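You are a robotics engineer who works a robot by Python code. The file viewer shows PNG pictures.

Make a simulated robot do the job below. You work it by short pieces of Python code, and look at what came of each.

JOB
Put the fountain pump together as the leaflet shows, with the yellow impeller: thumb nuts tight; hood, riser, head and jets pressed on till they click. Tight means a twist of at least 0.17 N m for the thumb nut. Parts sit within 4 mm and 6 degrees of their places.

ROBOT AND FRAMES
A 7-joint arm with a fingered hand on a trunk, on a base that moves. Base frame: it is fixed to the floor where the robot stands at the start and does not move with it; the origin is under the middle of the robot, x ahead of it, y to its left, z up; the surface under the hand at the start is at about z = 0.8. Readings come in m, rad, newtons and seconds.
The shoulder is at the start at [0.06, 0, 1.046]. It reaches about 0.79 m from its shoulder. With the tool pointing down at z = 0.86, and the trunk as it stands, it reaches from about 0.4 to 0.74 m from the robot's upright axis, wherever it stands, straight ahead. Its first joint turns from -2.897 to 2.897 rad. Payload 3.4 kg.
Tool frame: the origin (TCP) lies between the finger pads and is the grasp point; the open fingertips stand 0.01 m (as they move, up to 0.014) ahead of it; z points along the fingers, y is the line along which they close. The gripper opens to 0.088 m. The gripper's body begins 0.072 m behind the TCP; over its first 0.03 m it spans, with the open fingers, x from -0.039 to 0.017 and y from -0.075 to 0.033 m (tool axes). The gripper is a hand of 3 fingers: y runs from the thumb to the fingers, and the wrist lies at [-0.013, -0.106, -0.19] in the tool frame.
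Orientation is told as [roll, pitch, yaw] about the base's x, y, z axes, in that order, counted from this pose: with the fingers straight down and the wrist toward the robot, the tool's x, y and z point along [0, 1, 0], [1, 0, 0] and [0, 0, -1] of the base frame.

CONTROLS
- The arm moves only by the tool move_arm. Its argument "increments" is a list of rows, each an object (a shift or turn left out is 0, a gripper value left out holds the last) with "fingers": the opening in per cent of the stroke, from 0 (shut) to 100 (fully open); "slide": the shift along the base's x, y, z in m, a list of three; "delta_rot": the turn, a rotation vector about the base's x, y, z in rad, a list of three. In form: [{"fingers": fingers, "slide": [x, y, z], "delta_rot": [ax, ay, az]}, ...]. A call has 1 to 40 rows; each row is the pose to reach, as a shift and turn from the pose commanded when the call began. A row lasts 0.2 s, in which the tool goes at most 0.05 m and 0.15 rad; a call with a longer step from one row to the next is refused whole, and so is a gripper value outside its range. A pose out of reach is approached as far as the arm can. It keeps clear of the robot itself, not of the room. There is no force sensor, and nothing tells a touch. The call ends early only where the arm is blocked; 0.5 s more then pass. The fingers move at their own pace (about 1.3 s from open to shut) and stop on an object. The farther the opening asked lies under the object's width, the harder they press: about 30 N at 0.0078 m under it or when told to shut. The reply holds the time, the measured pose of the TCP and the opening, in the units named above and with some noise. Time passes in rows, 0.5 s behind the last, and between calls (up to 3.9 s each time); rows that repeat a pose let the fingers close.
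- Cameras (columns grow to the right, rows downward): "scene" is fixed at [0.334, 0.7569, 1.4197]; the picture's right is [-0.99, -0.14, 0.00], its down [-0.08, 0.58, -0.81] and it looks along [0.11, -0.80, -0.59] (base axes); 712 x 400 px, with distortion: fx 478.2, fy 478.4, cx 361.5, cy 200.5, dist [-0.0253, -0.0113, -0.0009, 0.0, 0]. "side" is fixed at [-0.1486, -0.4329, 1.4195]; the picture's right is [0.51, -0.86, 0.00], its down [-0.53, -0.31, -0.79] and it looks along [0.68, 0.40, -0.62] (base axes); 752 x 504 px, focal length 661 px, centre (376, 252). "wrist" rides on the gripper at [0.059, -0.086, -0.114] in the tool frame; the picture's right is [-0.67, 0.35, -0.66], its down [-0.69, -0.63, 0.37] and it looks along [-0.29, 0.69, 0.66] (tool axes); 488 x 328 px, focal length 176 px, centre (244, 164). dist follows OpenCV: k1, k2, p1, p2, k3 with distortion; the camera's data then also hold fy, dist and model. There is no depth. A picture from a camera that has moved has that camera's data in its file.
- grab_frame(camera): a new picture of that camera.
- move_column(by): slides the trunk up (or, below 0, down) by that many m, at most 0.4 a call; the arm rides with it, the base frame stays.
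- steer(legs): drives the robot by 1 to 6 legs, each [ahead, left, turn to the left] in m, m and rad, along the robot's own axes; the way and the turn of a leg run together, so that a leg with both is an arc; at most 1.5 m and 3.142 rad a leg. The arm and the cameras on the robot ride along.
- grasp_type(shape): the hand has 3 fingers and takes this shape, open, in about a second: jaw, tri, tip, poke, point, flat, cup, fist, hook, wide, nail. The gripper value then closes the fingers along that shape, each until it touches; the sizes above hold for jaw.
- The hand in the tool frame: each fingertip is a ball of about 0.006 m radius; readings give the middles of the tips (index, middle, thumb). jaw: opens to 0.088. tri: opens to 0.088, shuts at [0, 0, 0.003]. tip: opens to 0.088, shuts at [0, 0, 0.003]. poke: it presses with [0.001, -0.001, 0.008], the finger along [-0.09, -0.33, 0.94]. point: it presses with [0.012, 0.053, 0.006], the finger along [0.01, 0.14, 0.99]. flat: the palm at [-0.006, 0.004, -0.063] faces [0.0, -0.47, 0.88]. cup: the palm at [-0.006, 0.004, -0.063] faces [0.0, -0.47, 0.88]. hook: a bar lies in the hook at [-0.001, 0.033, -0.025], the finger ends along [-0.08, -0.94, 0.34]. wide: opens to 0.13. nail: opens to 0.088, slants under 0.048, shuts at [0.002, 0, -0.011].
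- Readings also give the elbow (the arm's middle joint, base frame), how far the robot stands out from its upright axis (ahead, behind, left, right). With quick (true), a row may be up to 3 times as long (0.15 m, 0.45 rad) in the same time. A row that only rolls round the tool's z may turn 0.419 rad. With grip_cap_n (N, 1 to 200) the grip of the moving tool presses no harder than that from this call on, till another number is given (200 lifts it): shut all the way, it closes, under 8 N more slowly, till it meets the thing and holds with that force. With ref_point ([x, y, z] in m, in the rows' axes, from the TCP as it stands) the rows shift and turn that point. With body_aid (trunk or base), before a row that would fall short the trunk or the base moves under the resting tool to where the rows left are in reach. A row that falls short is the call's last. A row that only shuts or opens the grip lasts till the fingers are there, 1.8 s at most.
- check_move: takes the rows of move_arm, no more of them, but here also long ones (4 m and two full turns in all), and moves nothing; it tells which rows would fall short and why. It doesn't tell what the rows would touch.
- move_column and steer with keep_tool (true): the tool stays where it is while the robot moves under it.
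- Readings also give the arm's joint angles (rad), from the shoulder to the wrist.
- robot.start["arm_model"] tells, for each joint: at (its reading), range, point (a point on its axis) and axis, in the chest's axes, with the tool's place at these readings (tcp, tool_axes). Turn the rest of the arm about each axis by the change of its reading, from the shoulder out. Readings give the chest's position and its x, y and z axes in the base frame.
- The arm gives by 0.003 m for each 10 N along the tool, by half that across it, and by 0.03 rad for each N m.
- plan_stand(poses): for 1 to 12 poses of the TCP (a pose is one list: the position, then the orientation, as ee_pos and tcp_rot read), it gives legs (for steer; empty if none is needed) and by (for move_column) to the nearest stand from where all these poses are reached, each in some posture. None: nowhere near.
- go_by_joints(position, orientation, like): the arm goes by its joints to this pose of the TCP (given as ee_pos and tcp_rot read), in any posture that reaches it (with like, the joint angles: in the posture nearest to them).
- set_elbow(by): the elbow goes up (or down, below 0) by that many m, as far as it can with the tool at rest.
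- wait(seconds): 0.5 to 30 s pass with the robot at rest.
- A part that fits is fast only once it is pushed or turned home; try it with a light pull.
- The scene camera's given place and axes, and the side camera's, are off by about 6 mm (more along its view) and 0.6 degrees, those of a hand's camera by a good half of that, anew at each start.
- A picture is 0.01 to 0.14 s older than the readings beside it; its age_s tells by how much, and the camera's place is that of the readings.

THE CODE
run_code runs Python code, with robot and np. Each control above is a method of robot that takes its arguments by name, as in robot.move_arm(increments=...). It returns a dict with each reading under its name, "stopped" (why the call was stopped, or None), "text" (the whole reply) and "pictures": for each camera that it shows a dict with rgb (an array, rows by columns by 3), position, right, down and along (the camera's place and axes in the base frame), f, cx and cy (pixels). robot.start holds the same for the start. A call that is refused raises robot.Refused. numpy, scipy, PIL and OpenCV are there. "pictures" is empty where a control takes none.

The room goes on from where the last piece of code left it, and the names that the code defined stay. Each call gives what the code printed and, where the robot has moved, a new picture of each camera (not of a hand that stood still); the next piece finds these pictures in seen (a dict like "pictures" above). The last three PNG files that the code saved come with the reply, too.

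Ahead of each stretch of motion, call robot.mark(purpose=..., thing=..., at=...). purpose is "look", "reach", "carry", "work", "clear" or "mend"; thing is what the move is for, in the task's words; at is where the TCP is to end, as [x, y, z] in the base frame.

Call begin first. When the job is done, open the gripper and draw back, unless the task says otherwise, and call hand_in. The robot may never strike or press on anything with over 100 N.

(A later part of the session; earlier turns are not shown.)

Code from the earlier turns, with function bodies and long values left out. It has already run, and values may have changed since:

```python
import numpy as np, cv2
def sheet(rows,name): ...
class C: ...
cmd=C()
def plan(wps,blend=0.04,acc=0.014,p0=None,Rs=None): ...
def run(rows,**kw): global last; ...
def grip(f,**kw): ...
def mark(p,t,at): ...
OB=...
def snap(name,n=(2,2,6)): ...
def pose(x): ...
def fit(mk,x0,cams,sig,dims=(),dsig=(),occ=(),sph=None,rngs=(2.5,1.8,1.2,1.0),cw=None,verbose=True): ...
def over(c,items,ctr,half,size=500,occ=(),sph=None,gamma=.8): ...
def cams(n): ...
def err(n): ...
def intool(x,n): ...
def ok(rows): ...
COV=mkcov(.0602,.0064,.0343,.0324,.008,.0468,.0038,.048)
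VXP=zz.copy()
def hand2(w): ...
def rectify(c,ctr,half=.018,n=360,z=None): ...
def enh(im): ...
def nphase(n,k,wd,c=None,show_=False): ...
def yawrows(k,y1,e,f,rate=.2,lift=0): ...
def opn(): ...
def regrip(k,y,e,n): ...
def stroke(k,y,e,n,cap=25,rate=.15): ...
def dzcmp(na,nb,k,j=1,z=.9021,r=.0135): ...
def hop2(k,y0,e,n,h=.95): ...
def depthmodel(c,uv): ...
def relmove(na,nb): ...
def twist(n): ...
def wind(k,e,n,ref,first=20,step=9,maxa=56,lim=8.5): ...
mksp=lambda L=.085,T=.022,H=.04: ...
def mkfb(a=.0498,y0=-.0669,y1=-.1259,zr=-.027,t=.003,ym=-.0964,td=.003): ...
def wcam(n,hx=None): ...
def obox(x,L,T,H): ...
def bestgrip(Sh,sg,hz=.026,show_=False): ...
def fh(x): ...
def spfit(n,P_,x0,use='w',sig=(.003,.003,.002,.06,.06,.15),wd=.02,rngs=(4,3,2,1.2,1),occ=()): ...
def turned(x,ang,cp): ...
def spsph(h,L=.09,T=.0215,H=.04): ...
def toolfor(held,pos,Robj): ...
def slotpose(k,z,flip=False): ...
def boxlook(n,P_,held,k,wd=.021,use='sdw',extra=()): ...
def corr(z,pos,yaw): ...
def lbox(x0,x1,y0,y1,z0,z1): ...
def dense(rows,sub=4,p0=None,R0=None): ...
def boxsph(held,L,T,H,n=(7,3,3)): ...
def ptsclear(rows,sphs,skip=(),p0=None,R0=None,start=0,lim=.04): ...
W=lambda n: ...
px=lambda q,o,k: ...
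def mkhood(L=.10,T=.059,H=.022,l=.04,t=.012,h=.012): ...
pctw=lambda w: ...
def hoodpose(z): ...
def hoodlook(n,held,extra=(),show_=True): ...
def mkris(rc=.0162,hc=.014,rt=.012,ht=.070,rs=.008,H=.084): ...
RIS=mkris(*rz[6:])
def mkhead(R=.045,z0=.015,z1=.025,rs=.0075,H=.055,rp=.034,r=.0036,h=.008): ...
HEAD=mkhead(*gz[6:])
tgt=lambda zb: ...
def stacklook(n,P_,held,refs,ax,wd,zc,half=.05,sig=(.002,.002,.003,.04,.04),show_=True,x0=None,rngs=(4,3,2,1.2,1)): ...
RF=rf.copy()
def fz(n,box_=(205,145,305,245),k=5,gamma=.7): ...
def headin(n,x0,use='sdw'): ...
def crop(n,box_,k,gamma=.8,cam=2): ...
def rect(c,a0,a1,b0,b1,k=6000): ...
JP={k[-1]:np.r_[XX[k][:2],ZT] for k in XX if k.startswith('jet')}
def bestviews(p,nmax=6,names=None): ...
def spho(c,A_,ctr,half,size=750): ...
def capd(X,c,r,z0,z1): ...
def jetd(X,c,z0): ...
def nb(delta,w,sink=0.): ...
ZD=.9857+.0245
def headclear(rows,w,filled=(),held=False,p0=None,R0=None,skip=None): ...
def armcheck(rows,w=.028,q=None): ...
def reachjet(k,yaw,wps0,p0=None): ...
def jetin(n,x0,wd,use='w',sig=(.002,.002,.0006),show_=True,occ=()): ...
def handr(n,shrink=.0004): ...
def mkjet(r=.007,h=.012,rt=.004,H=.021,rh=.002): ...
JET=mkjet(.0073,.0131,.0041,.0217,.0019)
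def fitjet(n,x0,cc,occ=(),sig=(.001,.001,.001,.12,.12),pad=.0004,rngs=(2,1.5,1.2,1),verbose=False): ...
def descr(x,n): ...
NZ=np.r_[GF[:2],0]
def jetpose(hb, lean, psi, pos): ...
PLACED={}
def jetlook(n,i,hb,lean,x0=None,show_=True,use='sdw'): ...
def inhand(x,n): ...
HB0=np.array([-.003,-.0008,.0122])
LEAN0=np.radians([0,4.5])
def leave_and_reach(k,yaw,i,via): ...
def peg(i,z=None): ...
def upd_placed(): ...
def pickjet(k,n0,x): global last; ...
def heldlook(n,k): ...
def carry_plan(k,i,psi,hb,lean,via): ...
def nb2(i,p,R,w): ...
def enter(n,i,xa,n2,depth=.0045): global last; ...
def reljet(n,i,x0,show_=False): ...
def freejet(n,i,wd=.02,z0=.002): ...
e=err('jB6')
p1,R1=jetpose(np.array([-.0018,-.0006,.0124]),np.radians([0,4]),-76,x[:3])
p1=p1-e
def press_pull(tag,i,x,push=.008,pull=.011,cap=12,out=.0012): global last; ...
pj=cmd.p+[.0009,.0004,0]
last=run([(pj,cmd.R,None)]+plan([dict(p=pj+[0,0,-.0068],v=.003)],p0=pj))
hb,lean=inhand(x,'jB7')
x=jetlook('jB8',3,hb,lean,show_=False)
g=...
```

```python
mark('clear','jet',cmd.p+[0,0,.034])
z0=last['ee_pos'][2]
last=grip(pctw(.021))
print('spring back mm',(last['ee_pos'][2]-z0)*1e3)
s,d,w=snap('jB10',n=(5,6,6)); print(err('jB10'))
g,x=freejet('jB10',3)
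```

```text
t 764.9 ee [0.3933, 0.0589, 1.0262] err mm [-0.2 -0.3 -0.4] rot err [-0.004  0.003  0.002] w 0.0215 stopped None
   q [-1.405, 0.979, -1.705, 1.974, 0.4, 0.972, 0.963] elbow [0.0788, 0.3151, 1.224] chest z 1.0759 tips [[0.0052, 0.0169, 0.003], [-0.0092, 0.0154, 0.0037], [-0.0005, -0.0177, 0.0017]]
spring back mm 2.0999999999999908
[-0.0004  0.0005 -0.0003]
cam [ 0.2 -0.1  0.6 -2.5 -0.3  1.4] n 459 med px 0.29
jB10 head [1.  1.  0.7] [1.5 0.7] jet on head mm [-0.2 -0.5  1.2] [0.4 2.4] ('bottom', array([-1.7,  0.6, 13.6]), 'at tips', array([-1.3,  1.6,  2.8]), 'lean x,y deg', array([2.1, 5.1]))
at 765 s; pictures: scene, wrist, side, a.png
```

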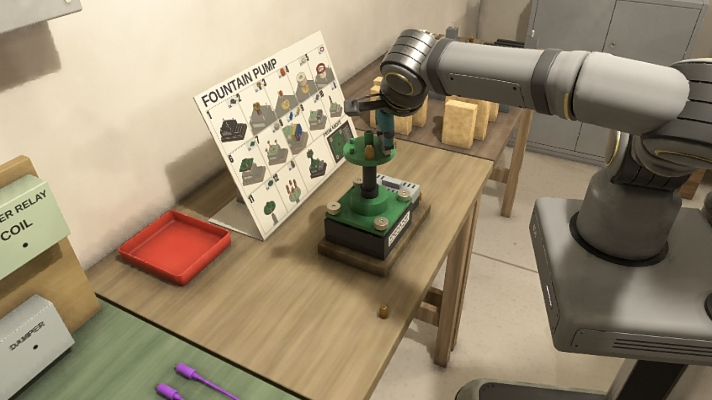

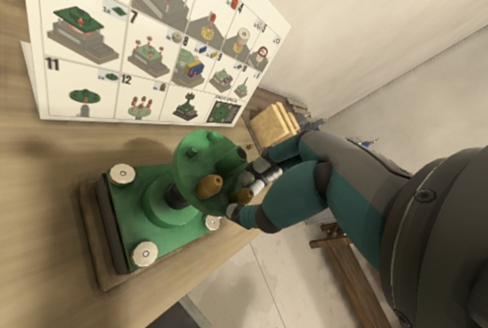

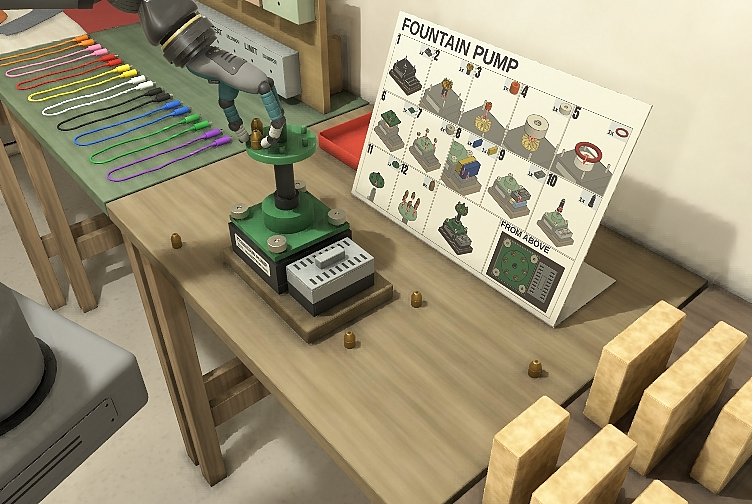

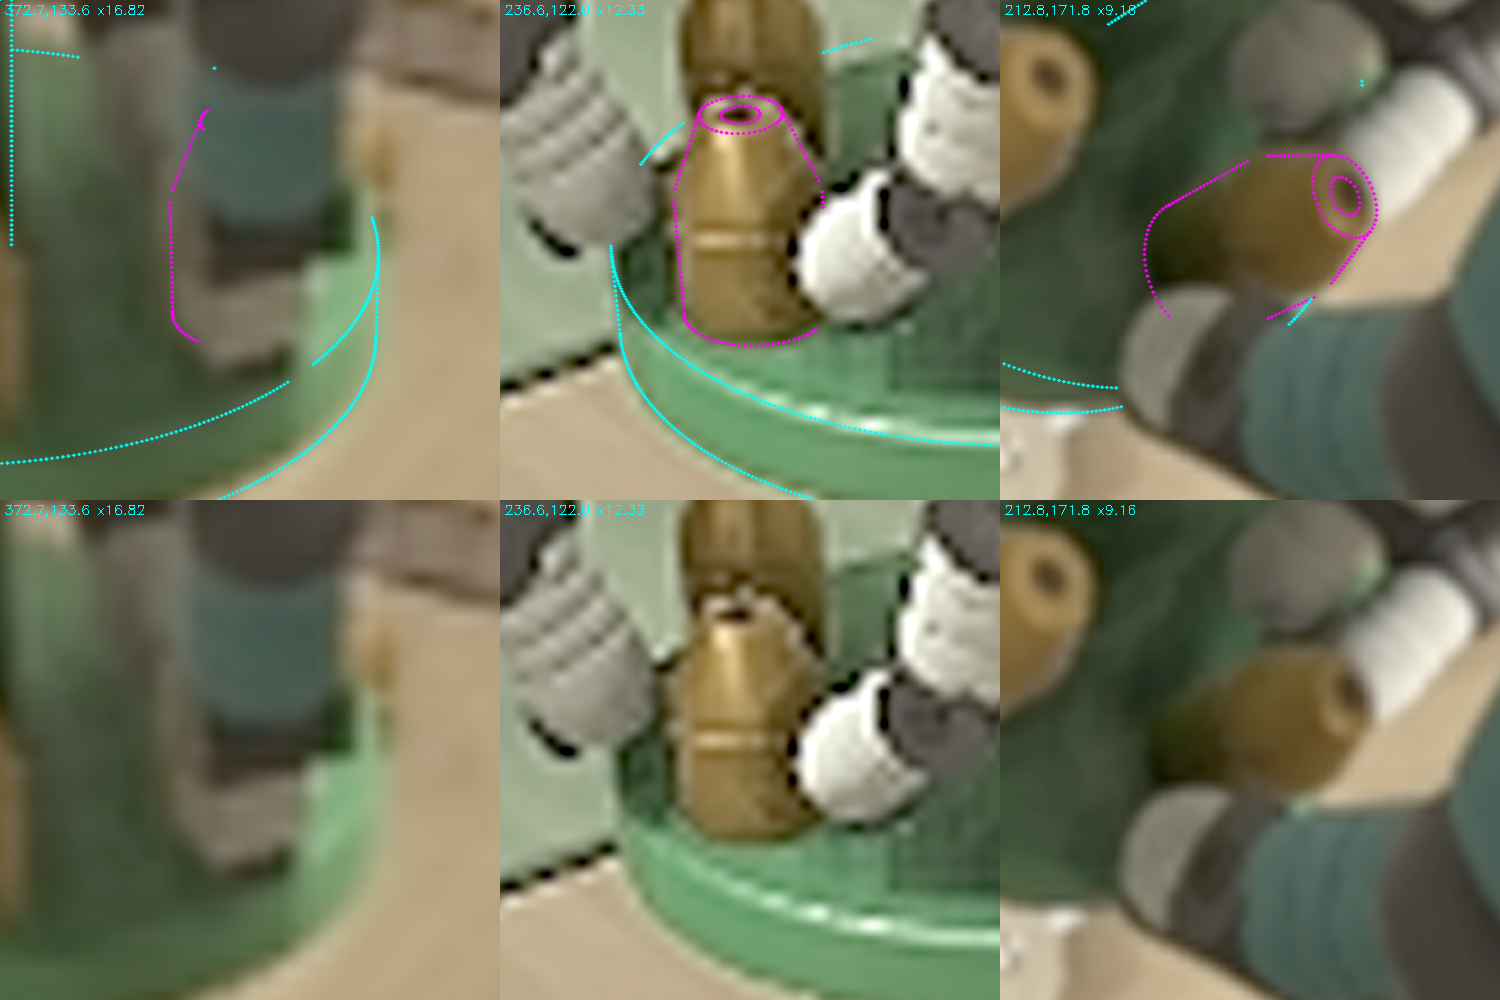

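```python
print(JP, LEAN0)
PLACED[3]=None; GF=g.copy(); upd_placed(); print(PLACED)
s,d,w=snap('now0',n=(2,2,2))
from PIL import Image
print(type(s), s.keys() if isinstance(s,dict) else [a for a in dir(s) if a[0]!='_'])
print(list(OB.keys()))
pr=cmd.p.copy()
for yaw in (-55,-62,-70):
    rows,pg,R=leave_and_reach('C',yaw,3,[])
    print(yaw,pg)
```

```text
{'A': array([0.415 , 0.1958, 0.8011]), 'B': array([0.3568, 0.1844, 0.8011]), 'C': array([0.3741, 0.2291, 0.8011]), 'D': array([ 0.3352, -0.1073,  0.8011]), 'E': array([ 0.4457, -0.1454,  0.8011]), 'F': array([ 0.4098, -0.3275,  0.8011])} [0.     0.0785]
{2: array([0.419 , 0.0799, 1.0129, 0.0259, 0.0123, 0.    ]), 3: array([0.3921, 0.0583, 1.0127, 0.0259, 0.0123, 0.    ])}
<class 'dict'> dict_keys(['position', 'right', 'down', 'along', 'f', 'cx', 'cy', 'fy', 'dist', 'model', 'age_s', 'rgb'])
['leaflet', 'strut', 'wall', 'tray', 'pump', 'blocks', 'panel', 'bplate', 'nozzle', 'strut2', 'imp2', 'fbox', 'nut0', 'nut1', 'nut2', 'nut3', 'hood', 'hhandle', 'riser', 'head', 'board', 'jetC', 'jetD', 'jetE', 'jetF']
13 head (0.0009, 'disc', 3) (-0.0038, 'P3', 0)
{'table': (0.0017, 13, 24)} (array([-1.64,  1.3 , -1.16,  2.  ,  0.7 ,  0.64,  1.2 ]), 'minj6', np.float64(0.64), {})
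-55 [0.3765 0.2309 0.8133]
13 head (0.0009, 'disc', 3) (-0.0037, 'P3', 0)
{'table': (0.0017, 13, 24)} (array([-1.62,  1.34, -1.19,  1.93,  0.7 ,  0.77,  1.31]), 'minj6', np.float64(0.77), {})
-62 [0.3767 0.2306 0.8133]
13 head (0.0008, 'disc', 3) (-0.0034, 'P3', 0)
{'table': (0.0017, 13, 24)} (array([-1.58,  1.39, -1.21,  1.86,  0.7 ,  0.9 ,  1.42]), 'minj6', np.float64(0.9), {})
-70 [0.3769 0.2303 0.8133]
at 765 s; pictures: none, as the robot has not moved
```

```python
def lar2(k,yaw,i,via,lift=.036,w1=.028):
    pg,R=jetpose(HB0,LEAN0,yaw,JP[k]); pr=cmd.p.copy()
    rows=plan([dict(p=pr+[0,0,lift],b=.012,v=.03)]+via+[dict(p=pg+[0,0,.085],R=R,b=.04,f=pctw(w1)),dict(p=pg+[0,0,.024],R=R,v=.02)])
    j0=next(j for j,r in enumerate(rows) if r[0][2]>pr[2]+.018)
    print(len(rows),'head',headclear(rows,.021,filled=[j for j in PLACED if j!=i],skip=i),headclear(rows[j0+1:],w1,filled=list(PLACED),p0=rows[j0][0],R0=rows[j0][1]))
    r2=rows+[(pg,R,None)]
    print(ptsclear(r2,hand2(w1),skip=('head','riser','jet'+k),lim=.03),armcheck(r2))
    return rows,pg,R
HB0=np.array([-.0022,-.0008,.0122])
rows,pg,R=lar2('C',-65,3,[dict(p=pr+[-.008,.085,.036],b=.05)])
for r in rows: print(r[0].round(4),r[2])
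print(ok(rows))
```

```text
13 head (0.0068, 'stem', 0) (0.019, 'stem', 0)
{'table': (0.0017, 13, 24)} (array([-1.61,  1.38, -1.21,  1.91,  0.72,  0.83,  1.33]), 'minj6', np.float64(0.83), {})
[0.3935 0.0592 1.0384] None
[0.3931 0.0638 1.0609] None
[0.3898 0.0988 1.0626] None
[0.3859 0.139  1.0529] None
[0.3831 0.1659 1.0212] 21.538461538461537
[0.381  0.1854 0.9839] 21.538461538461537
[0.3789 0.2041 0.9482] 21.538461538461537
[0.3774 0.2183 0.9195] 21.538461538461537
[0.3766 0.2255 0.8972] 21.538461538461537
[0.3762 0.2289 0.8788] None
[0.3761 0.2302 0.8601] None
[0.3761 0.2302 0.8445] None
[0.3761 0.2302 0.8373] None
True
at 765 s; pictures: scene, wrist, side
```

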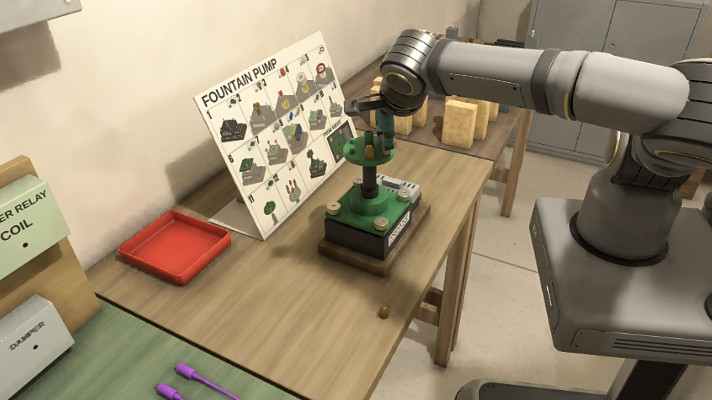

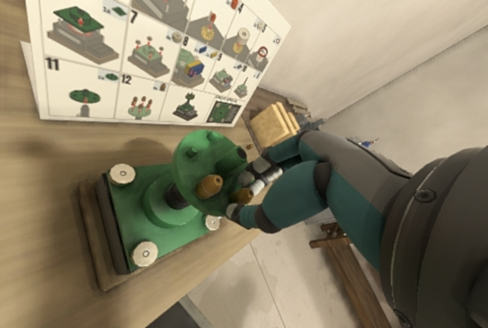

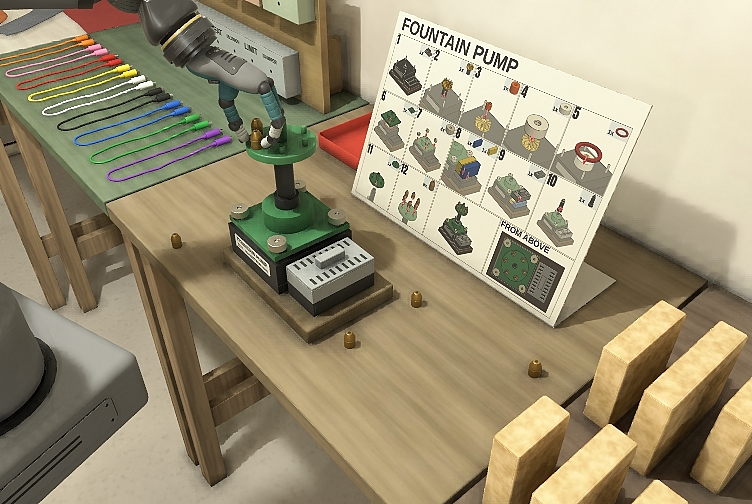

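```python
pg,R=jetpose(HB0,LEAN0,-65,JP['C'])
rows=plan([dict(p=pr+[0,0,.038],b=.012,v=.018),dict(p=pr+[-.008,.085,.038],b=.05),dict(p=pg+[0,0,.085],R=R,b=.04,f=pctw(.028)),dict(p=pg+[0,0,.024],R=R,v=.02)])
print(len(rows),headclear(rows,.021,filled=[2],skip=3)); assert ok(rows)
mark('clear','jet',pr+[0,0,.038])
j=next(j for j,r in enumerate(rows) if r[0][1]>pr[1]+.01); print(j)
mark('reach','jet',pg)
last=run(rows)
x=jetin('jC0',JP['C'],.028)
```

```text
14 (0.0068, 'stem', 0)
2
t 768.2 ee [0.3775, 0.2293, 0.838] err mm [ 1.4 -0.9  0.7] rot err [ 0.003  0.    -0.002] w 0.0298 stopped None
   q [-1.635, 1.326, -1.255, 1.936, 0.686, 0.85, 1.312] elbow [0.025, 0.3666, 1.1302] chest z 1.0769 tips [[0.0048, 0.0202, 0.0026], [-0.009, 0.0202, 0.0025], [-0.0006, -0.0209, 0.0025]]
err [ 0.4 -0.4  1.5]
fit [0.3751 0.2287 0.8011] tilt [ 0.  0. -0.] dims [] sd mm [0.2  0.52 0.56] [0. 0. 0.] n [37]
in tool [-1.8 -2.4 37.6] prior [-2.5 -3.2 37.6]
at 768 s; pictures: scene, wrist, side, a.png
```

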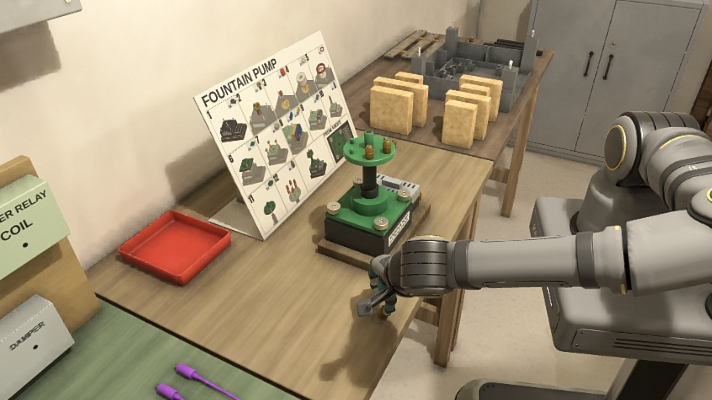

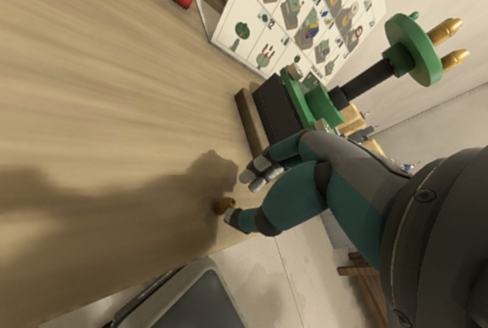

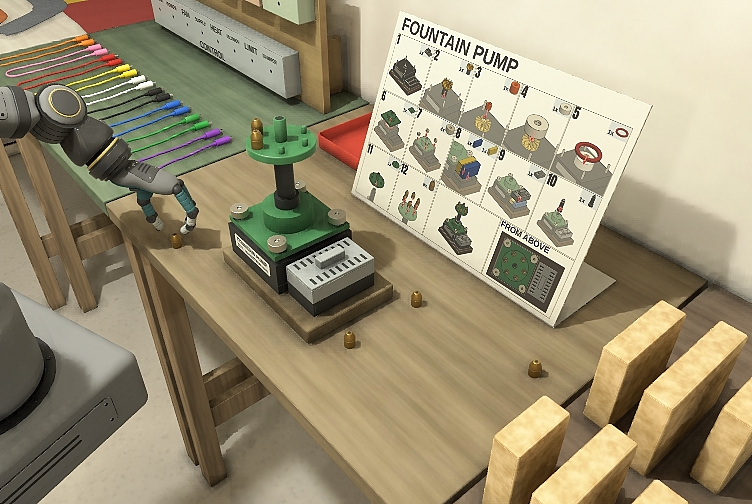

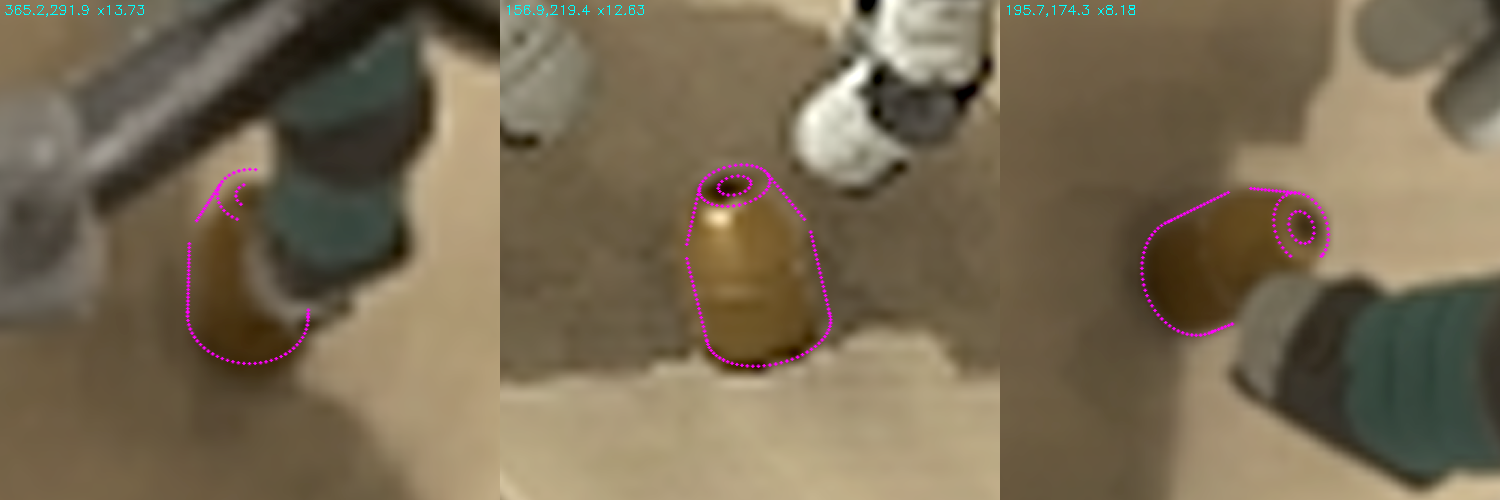

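```python
s,d,w=cams('jC0'); oj=[(JET,v) for v in PLACED.values()]
g=fit(HEAD,GF,[s,d],[.002,.002,.001,.03,.03,.01],occ=oj,rngs=(2.5,1.5,1.2,1))
print(((g[:3]-[.4230,.0454,.9858])*1e3).round(1),np.degrees(g[3:6]).round(1))
GF=g.copy(); upd_placed()
for i in (2,3):
    xx=fit(JET,PLACED[i],[s,d],[.0008,.0008,.002,.04,.04],occ=[(HEAD,g)]+[(JET,v) for j,v in PLACED.items() if j!=i],rngs=(2.5,1.8,1.2,1),verbose=False)
    p_,R_=pose(g); a=np.pi/3*i
    print(i,(((xx[:3]-p_)@R_-[.0345*np.cos(a),.0345*np.sin(a),.0245])*1e3).round(1),np.degrees(xx[3:5]).round(1))
sheet([[over(c,[(HEAD,g)]+oj,[.423,.0454,1.01],.06,size=700,gamma=.7) for c in (s,d)]],'b.png')
pickjet('C','jC0',x)
x=heldlook('jC1','C')
```

```text
fit [0.4236 0.0451 0.9863] tilt [ -0.1   0.8 -21.6] dims [] sd mm [0.19 0.21 0.1 ] [0.2 0.2 0.4] n [221, 270]
[ 0.6 -0.3  0.5] [ -0.1   0.8 -21.6]
2 [0.1 0.2 1.5] [0.4 1.5]
3 [0.1 0.1 1.6] [0.4 1.4]
t 769.4 ee [0.3753, 0.2293, 0.8114] err mm [-0.8 -0.9 -0.5] rot err [ 0.003  0.    -0.002] w 0.0204 stopped None
   q [-1.607, 1.368, -1.194, 1.911, 0.716, 0.812, 1.34] elbow [0.0284, 0.3677, 1.1145] chest z 1.0769 tips [[0.0053, 0.013, 0.0031], [-0.0091, 0.0159, 0.0032], [-0.0006, -0.0136, 0.0016]]
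TCP height 0.0103
t 770.7 ee [0.3777, 0.2294, 0.8124] err mm [ 1.6 -0.8  0.5] rot err [ 0.003  0.    -0.002] w 0.0064 stopped None
   q [-1.606, 1.368, -1.194, 1.908, 0.716, 0.813, 1.34] elbow [0.0307, 0.3667, 1.1177] chest z 1.0769 tips [[0.0049, 0.009, 0.0034], [-0.011, 0.01, 0.0039], [0.0002, -0.0097, 0.0023]]
tips circle [-3.6  1.2] 11.5
('bottom', array([-3.9,  0.7, 10.7]), 'at tips', array([-3.8,  1.4,  2.7]), 'lean x,y deg', array([1.2, 5.6]))
at 771 s; pictures: scene, wrist, side, b.png, a.png
```

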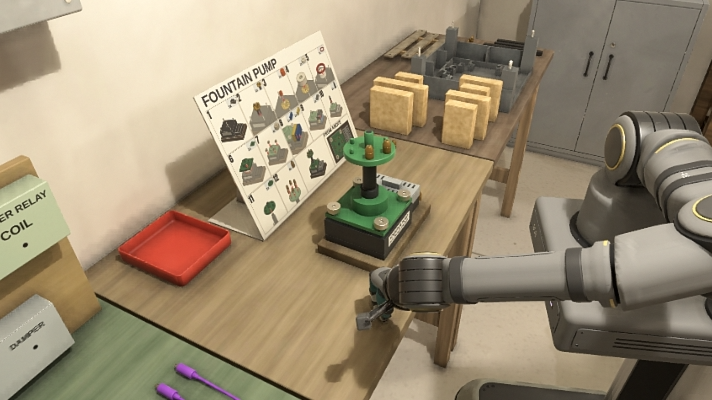

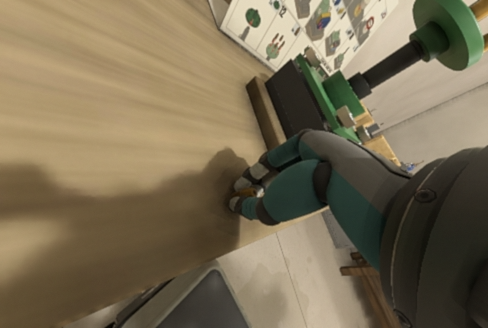

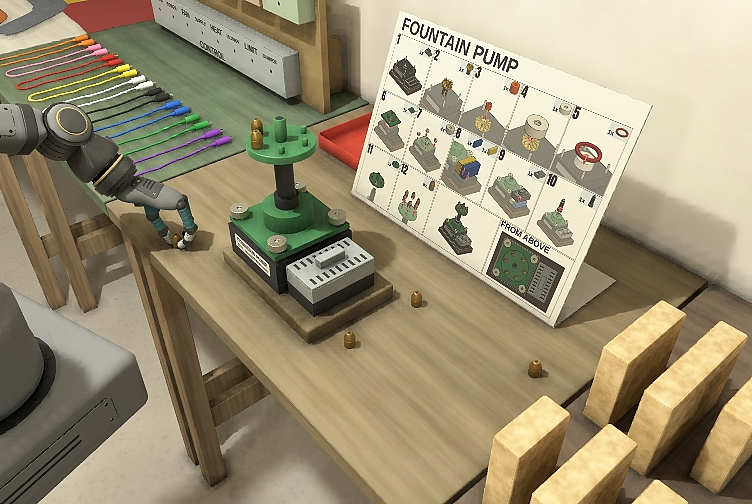

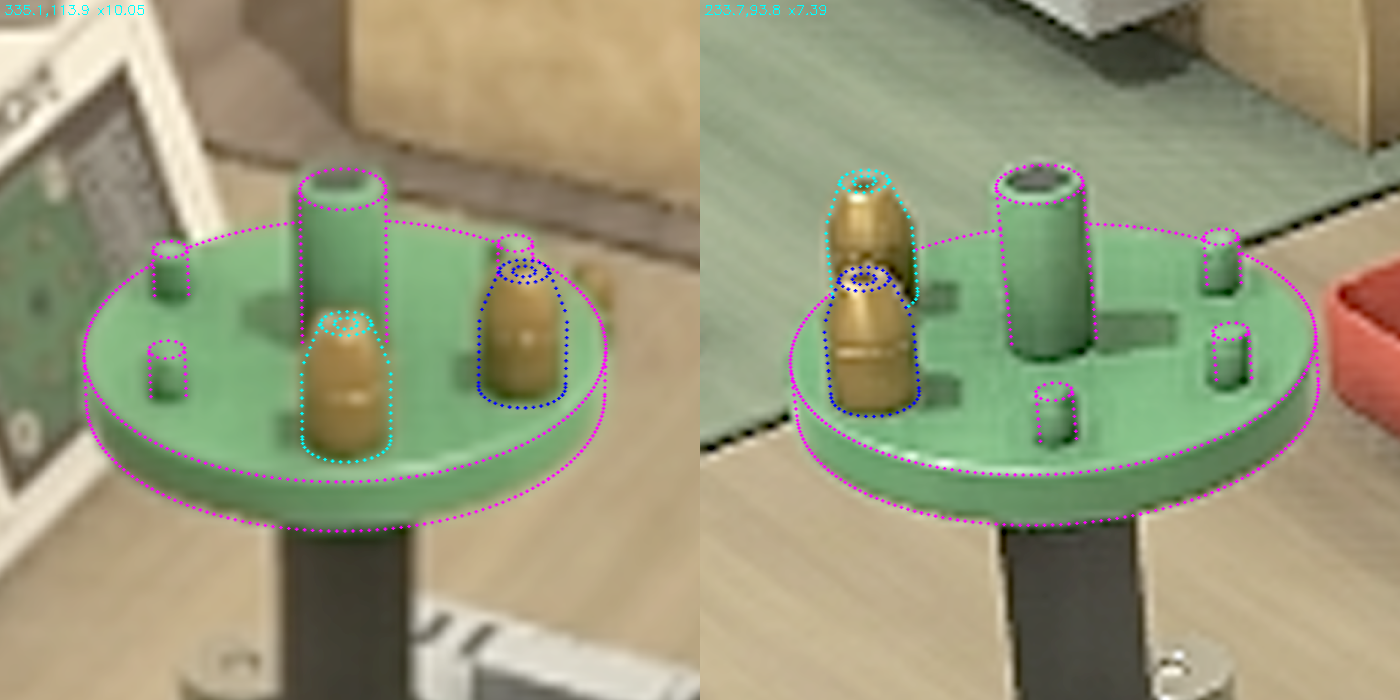

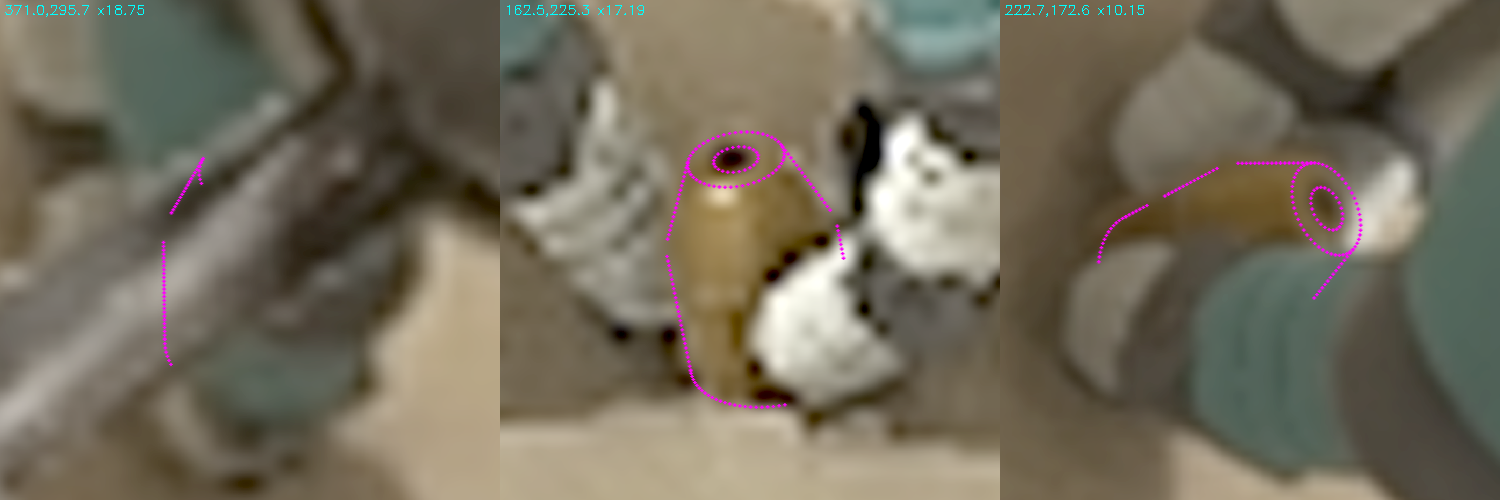

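```python
hb,lean=inhand(x,'jC1'); print(hb,np.degrees(lean))
hb=np.array([-.0037,.0003,.0112]); lean=np.radians([.5,5.3])
for psi in range(-100,31,8):
    ph,Rh=jetpose(hb,lean,psi,peg(1,ZD+.0005))
    print(psi,[nb2(1,ph,Rh,w_) for w_ in (.009,.021)])
print(peg(1))
```

```text
[-0.0039  0.0007  0.0107] [1.2026 5.6215]
-100 [{'stem': 1.7, 'P0': 5.4, 'P2': 18.8}, {'stem': 2.9, 'P0': 3.1, 'P2': 22.0}]
-92 [{'stem': 5.4, 'P0': 6.4, 'P2': 20.2}, {'stem': 7.1, 'P0': 3.9, 'P2': 22.2}]
-84 [{'stem': 9.3, 'P0': 8.0, 'P2': 19.2}, {'stem': 11.1, 'P0': 5.5, 'P2': 19.8}]
-76 [{'stem': 13.2, 'P0': 6.7, 'P2': 16.6}, {'stem': 13.4, 'P0': 4.0, 'P2': 16.7}]
-68 [{'stem': 15.0, 'P0': 6.1, 'P2': 13.9}, {'stem': 15.5, 'P0': 3.6, 'P2': 13.5}]
-60 [{'stem': 16.2, 'P0': 6.3, 'P2': 11.2}, {'stem': 17.6, 'P0': 4.2, 'P2': 10.2}]
-52 [{'stem': 17.5, 'P0': 7.3, 'P2': 8.7}, {'stem': 19.8, 'P0': 5.8, 'P2': 7.1}]
-44 [{'stem': 18.9, 'P0': 8.9, 'P2': 6.3}, {'stem': 21.9, 'P0': 8.2, 'P2': 4.0}]
-36 [{'stem': 20.3, 'P0': 11.0, 'P2': 4.0}, {'stem': 23.4, 'P0': 10.9, 'P2': 1.1}]
-28 [{'stem': 19.9, 'P0': 13.4, 'P2': 1.6}, {'stem': 20.7, 'P0': 13.3, 'P2': -1.6}]
-20 [{'stem': 17.2, 'P0': 15.8, 'P2': 0.1}, {'stem': 17.6, 'P0': 15.6, 'P2': -3.4}]
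-12 [{'stem': 14.4, 'P0': 17.7, 'P2': -0.3}, {'stem': 14.3, 'P0': 17.6, 'P2': -3.9}]
-4 [{'stem': 11.3, 'P0': 18.8, 'P2': 0.5}, {'stem': 10.9, 'P0': 19.7, 'P2': -2.9}]
4 [{'stem': 7.9, 'P0': 20.1, 'P2': 2.0}, {'stem': 7.4, 'P0': 21.8, 'P2': -0.8}]
12 [{'stem': 4.3, 'P0': 21.4, 'P2': 3.9}, {'stem': 3.5, 'P0': 23.9, 'P2': 2.0}]
20 [{'stem': 0.8, 'P0': 22.8, 'P2': 5.9}, {'stem': -0.4, 'P0': 26.0, 'P2': 4.9}]
28 [{'stem': -1.9, 'P0': 24.2, 'P2': 8.3}, {'stem': -4.0, 'P0': 26.2, 'P2': 8.0}]
[0.451  0.0666 1.0103]
at 771 s; pictures: none, as the robot has not moved
```

```python
p0=cmd.p.copy()
via=lambda ph,Rh:[dict(p=p0+[0,0,.14],b=.07),dict(p=ph+[-.01,.075,.04],R=Rh,b=.04)]
rows,pf=carry_plan('C',1,-46,hb,lean,via)
print(ok(rows))
for r in rows: print(r[0].round(4))
```

```text
14 head (0.0108, 'disc', 13) seated [{'stem': 18.8, 'P0': 8.4, 'P2': 6.9}, {'stem': 21.6, 'P0': 7.5, 'P2': 4.8}]
{'table': (0.0173, 1, 24)} (array([-1.35,  0.72, -1.56,  1.98,  0.4 ,  0.58,  0.55]), 'minj6', np.float64(0.58), {})
True
[0.3761 0.2302 0.8228]
[0.3761 0.2302 0.8443]
[0.3761 0.2302 0.8764]
[0.3781 0.2277 0.9174]
[0.3858 0.2179 0.9577]
[0.3991 0.2009 0.9939]
[0.416  0.1793 1.0261]
[0.4327 0.1569 1.0566]
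[0.4442 0.1274 1.0697]
[0.4488 0.1005 1.0667]
[0.4514 0.081  1.0622]
[0.4527 0.0716 1.0537]
[0.4529 0.0701 1.0427]
[0.4529 0.0701 1.0362]
at 771 s; pictures: scene, wrist, side
```

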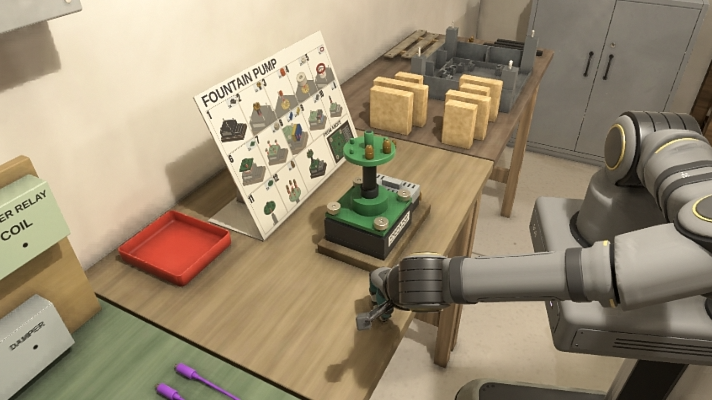

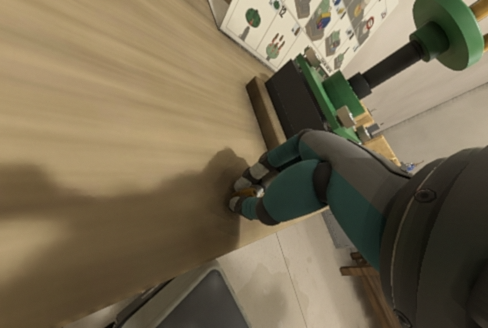

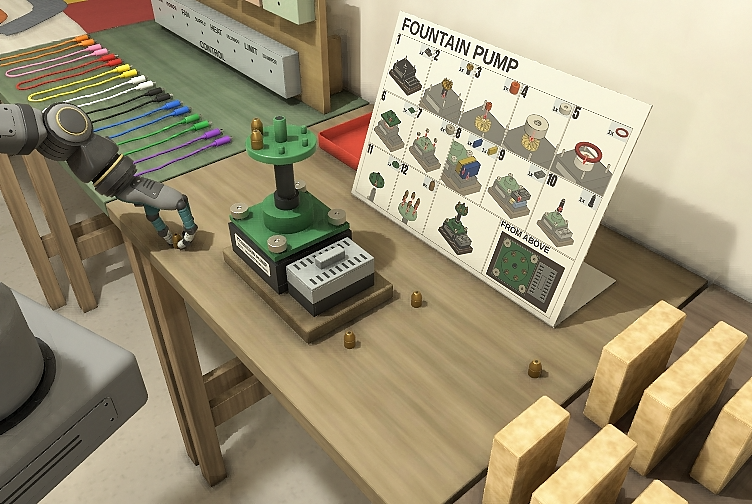

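```python
mark('carry','jet',pf)
last=run(rows,grip_cap_n=7); OB.pop('jetC')
x=jetlook('jC2',1,hb,lean)
```

```text
t 774.1 ee [0.4529, 0.0673, 1.0361] err mm [ 0.  -2.8 -0.1] rot err [-0.001  0.002  0.   ] w 0.0081 stopped None
   q [-1.361, 0.716, -1.599, 1.955, 0.394, 0.618, 0.531] elbow [0.076, 0.2708, 1.2707] chest z 1.0754 tips [[0.005, 0.0072, 0.003], [-0.0091, 0.0102, 0.0028], [0.0003, -0.0108, 0.0019]]
err [ 0.6 -1.7 -0.5]
cam [-0.3  0.1 -0.3 -0.5 -2.7 -0.3] n 440 med px 0.27
sd off mm [ 0.6 -1.4 15.9] tilt [2.7 4.9] ('bottom', array([-3.6,  0.1,  9.5]), 'at tips', array([-3.4,  1.3,  2.8]), 'lean x,y deg', array([ 2. , 10.5]))
dw off mm [ 0.9 -0.9 14.6] tilt [0.6 1.2] ('bottom', array([-3.1, -0.2, 10.8]), 'at tips', array([-2.9,  0.8,  2.8]), 'lean x,y deg', array([0.8, 6.5]))
sw off mm [ 1.3 -1.5 15. ] tilt [-2.  -0.2] ('bottom', array([-3.2,  0.6, 10.5]), 'at tips', array([-2.9,  1.1,  2.7]), 'lean x,y deg', array([1.7, 3.6]))
sdw off mm [ 1.  -1.  14.8] tilt [0.3 1.2] ('bottom', array([-3.1, -0. , 10.6]), 'at tips', array([-2.9,  0.9,  2.7]), 'lean x,y deg', array([1.1, 6.2]))
at 774 s; pictures: scene, wrist, side, a.png
```

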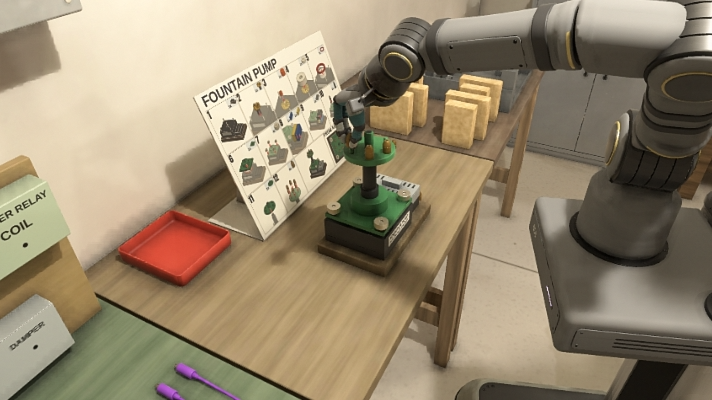

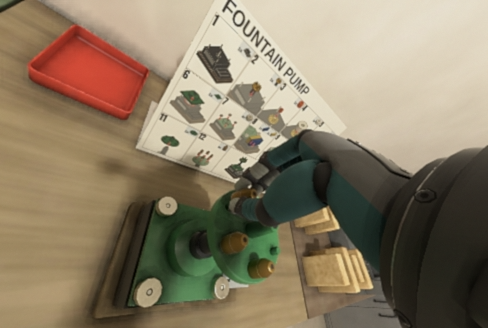

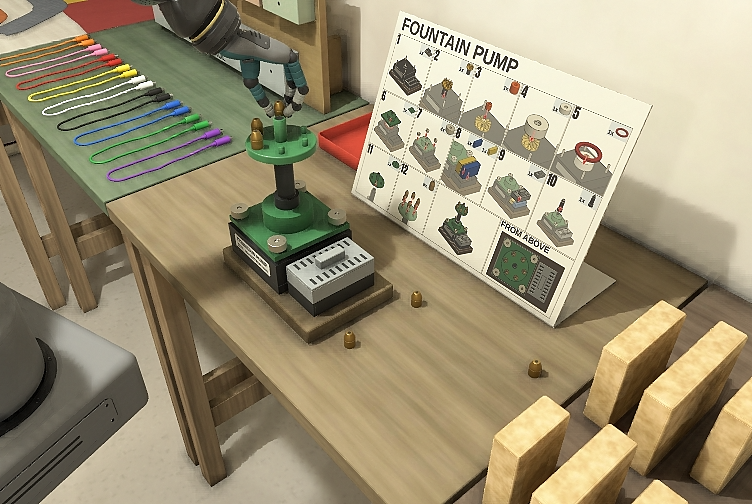

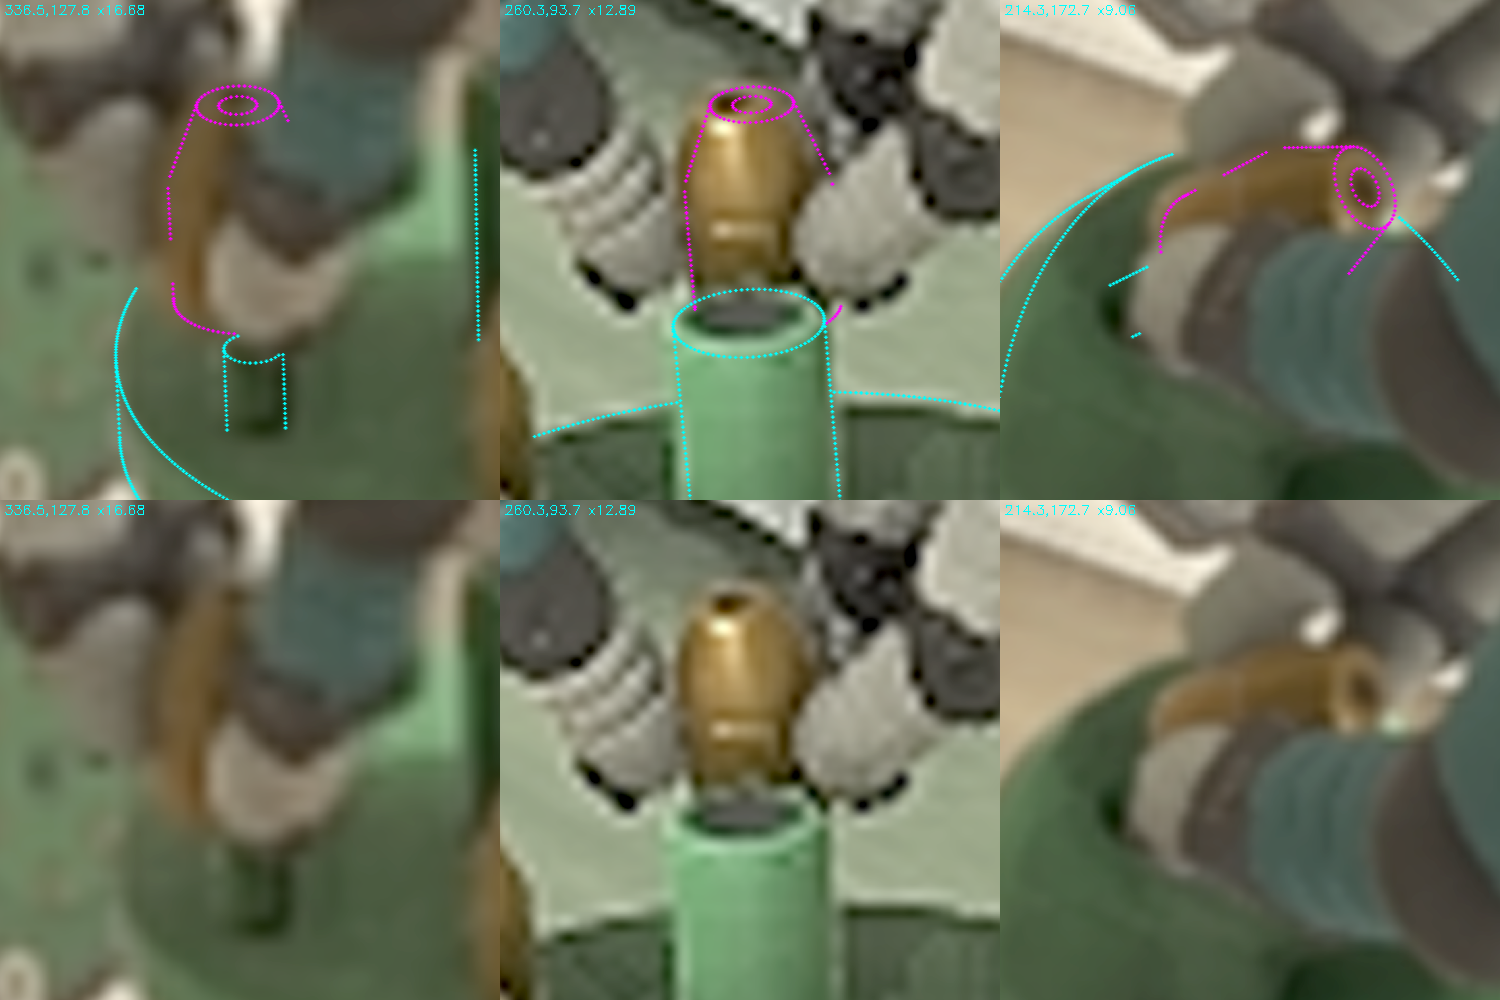

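```python
xa=x.copy(); xa[1]+=.0004; xa[3:5]=np.radians([-.3,.8])
mark('carry','jet',pf)
x,hb,lean=enter('jC2',1,xa,'jC3')
```

```text
move [-1.   0.6 -2.6] turn [ 0.3 -0.8  0. ] [{'stem': 18.1, 'P0': 8.6, 'P2': 6.0}, {'stem': 20.8, 'P0': 7.5, 'P2': 4.0}]
t 775.3 ee [0.452, 0.07, 1.0263] err mm [ 0.1 -0.6 -0.3] rot err [-0.     0.002 -0.001] w 0.0081 stopped None
   q [-1.367, 0.719, -1.587, 1.984, 0.408, 0.579, 0.539] elbow [0.0735, 0.2689, 1.271] chest z 1.0754 tips [[0.005, 0.0072, 0.003], [-0.0091, 0.0102, 0.0028], [0.0007, -0.01, 0.0021]]
err [-0.  -0.8 -0. ]
cam [-0.6 -0.1  0.1 -0.2 -1.2 -1.1] n 439 med px 0.27
sd off mm [-0.1  1.8  6.6] tilt [-1.4  0.2] ('bottom', array([-2. , -0.6,  9.6]), 'at tips', array([-1.7, -0. ,  2.7]), 'lean x,y deg', array([2.3, 4.7]))
dw off mm [0.3 1.4 6.5] tilt [-3.  -0.1] ('bottom', array([-1.9, -0. ,  9.8]), 'at tips', array([-1.5,  0.4,  2.7]), 'lean x,y deg', array([3.3, 3.3]))
sw off mm [0.4 1.  5.9] tilt [-0.7  1.1] ('bottom', array([-2.2,  0.3, 10.4]), 'at tips', array([-1.8,  1.1,  2.7]), 'lean x,y deg', array([2.5, 5.8]))
sdw off mm [0.3 1.6 6.6] tilt [-2.5  0.2] ('bottom', array([-1.9, -0.1,  9.7]), 'at tips', array([-1.5,  0.3,  2.7]), 'lean x,y deg', array([3.1, 3.9]))
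at 775 s; pictures: scene, wrist, side, a.png
```

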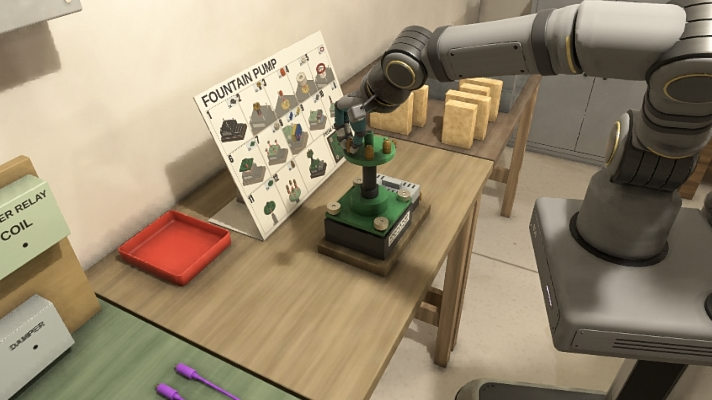

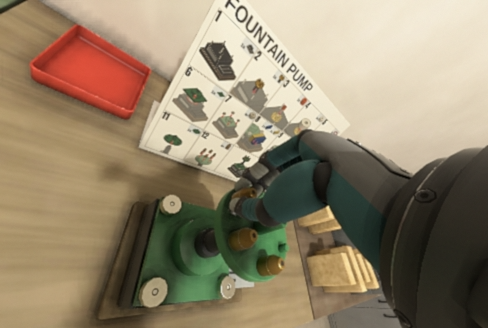

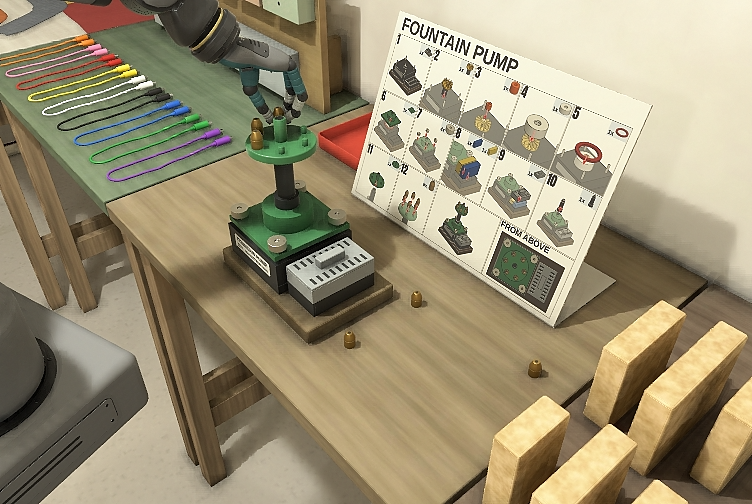

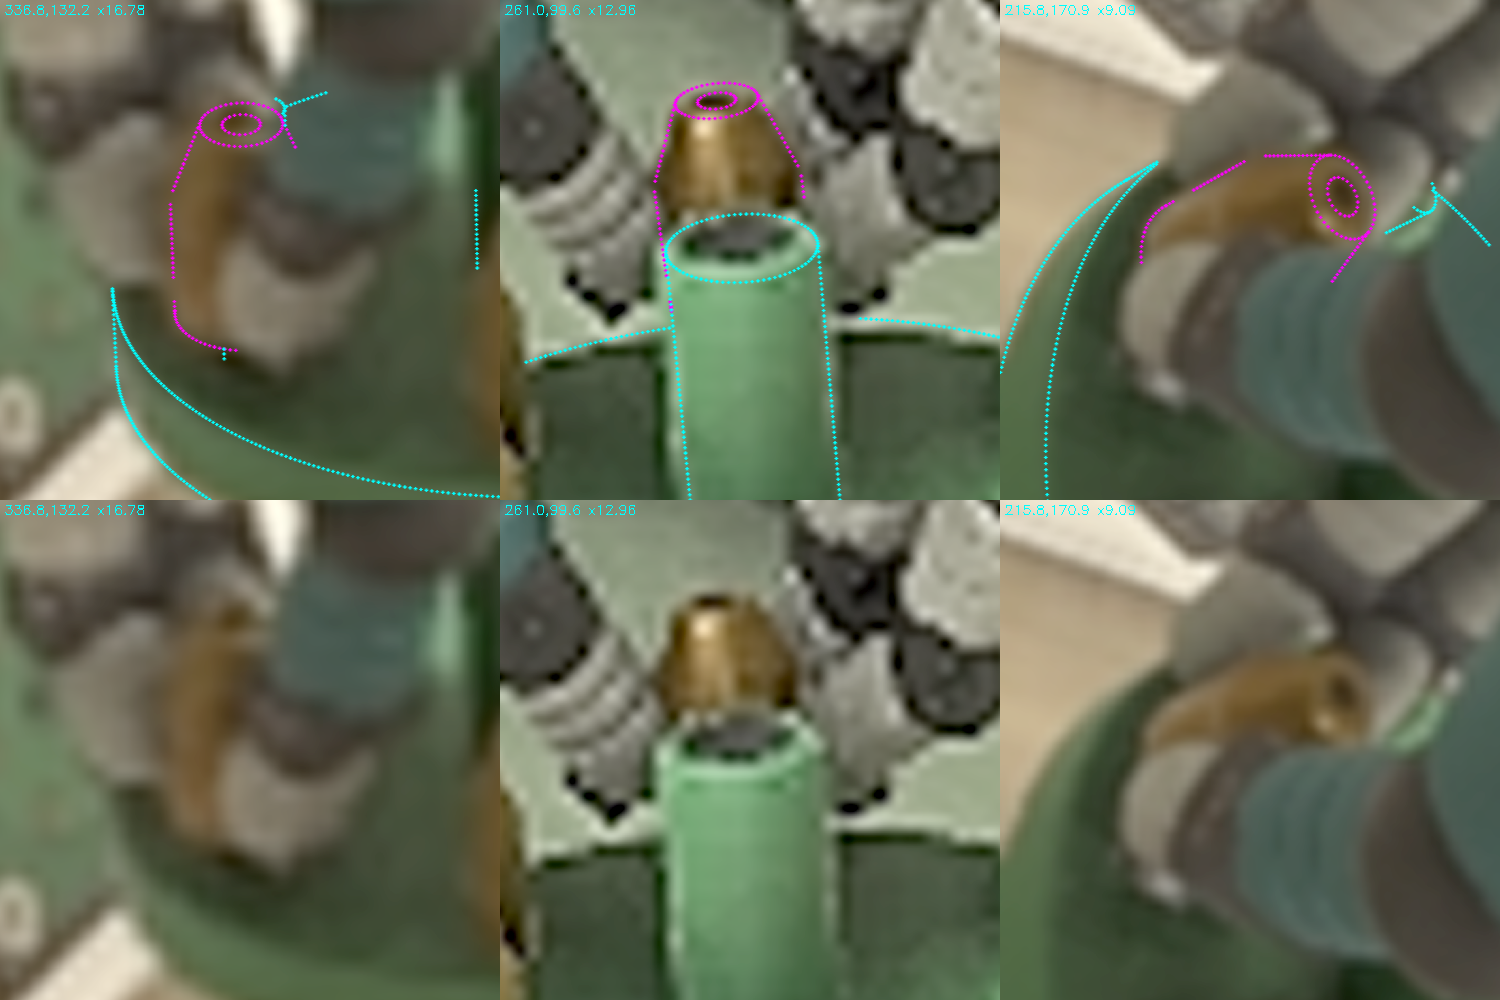

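```python
xx=x.copy(); xx[2]-=.0004
print(press_pull('jC4',1,xx))
```

```text
t 776.6 ee [0.4536, 0.0716, 1.0172] err mm [0.9 1.  4.8] rot err [ 0.001 -0.003 -0.   ] w 0.0071 stopped None
   q [-1.349, 0.726, -1.555, 1.995, 0.419, 0.552, 0.545] elbow [0.0771, 0.2721, 1.2716] chest z 1.0756 tips [[0.005, 0.0072, 0.003], [-0.01, 0.0101, 0.0032], [-0.0001, -0.0083, 0.0018]]
jC4p err z 4.8 head [-0.1 -0.5  0.9] [-3.8  4.4] jet on head mm [ 0.5 -0.6  1.8] in tool z 7.9
t 778.0 ee [0.4523, 0.0695, 1.0219] err mm [ 0.8 -0.2 -1.5] rot err [ 0.001  0.002 -0.001] w 0.0057 stopped None
   q [-1.361, 0.717, -1.576, 1.993, 0.41, 0.567, 0.541] elbow [0.0769, 0.2694, 1.2747] chest z 1.0763 tips [[0.0062, 0.0076, 0.0028], [-0.0094, 0.0086, 0.0044], [-0.0006, -0.0104, 0.0021]]
jC4u err z -1.6 head [-0.1  0.1  1.3] [-1.1  1.7] jet on head mm [ 1.  -0.4  1.2] in tool z 10.4
(np.float64(0.0017684328691898767), np.float64(0.0011795855132719184))
at 778 s; pictures: scene, wrist, side, a.png
```

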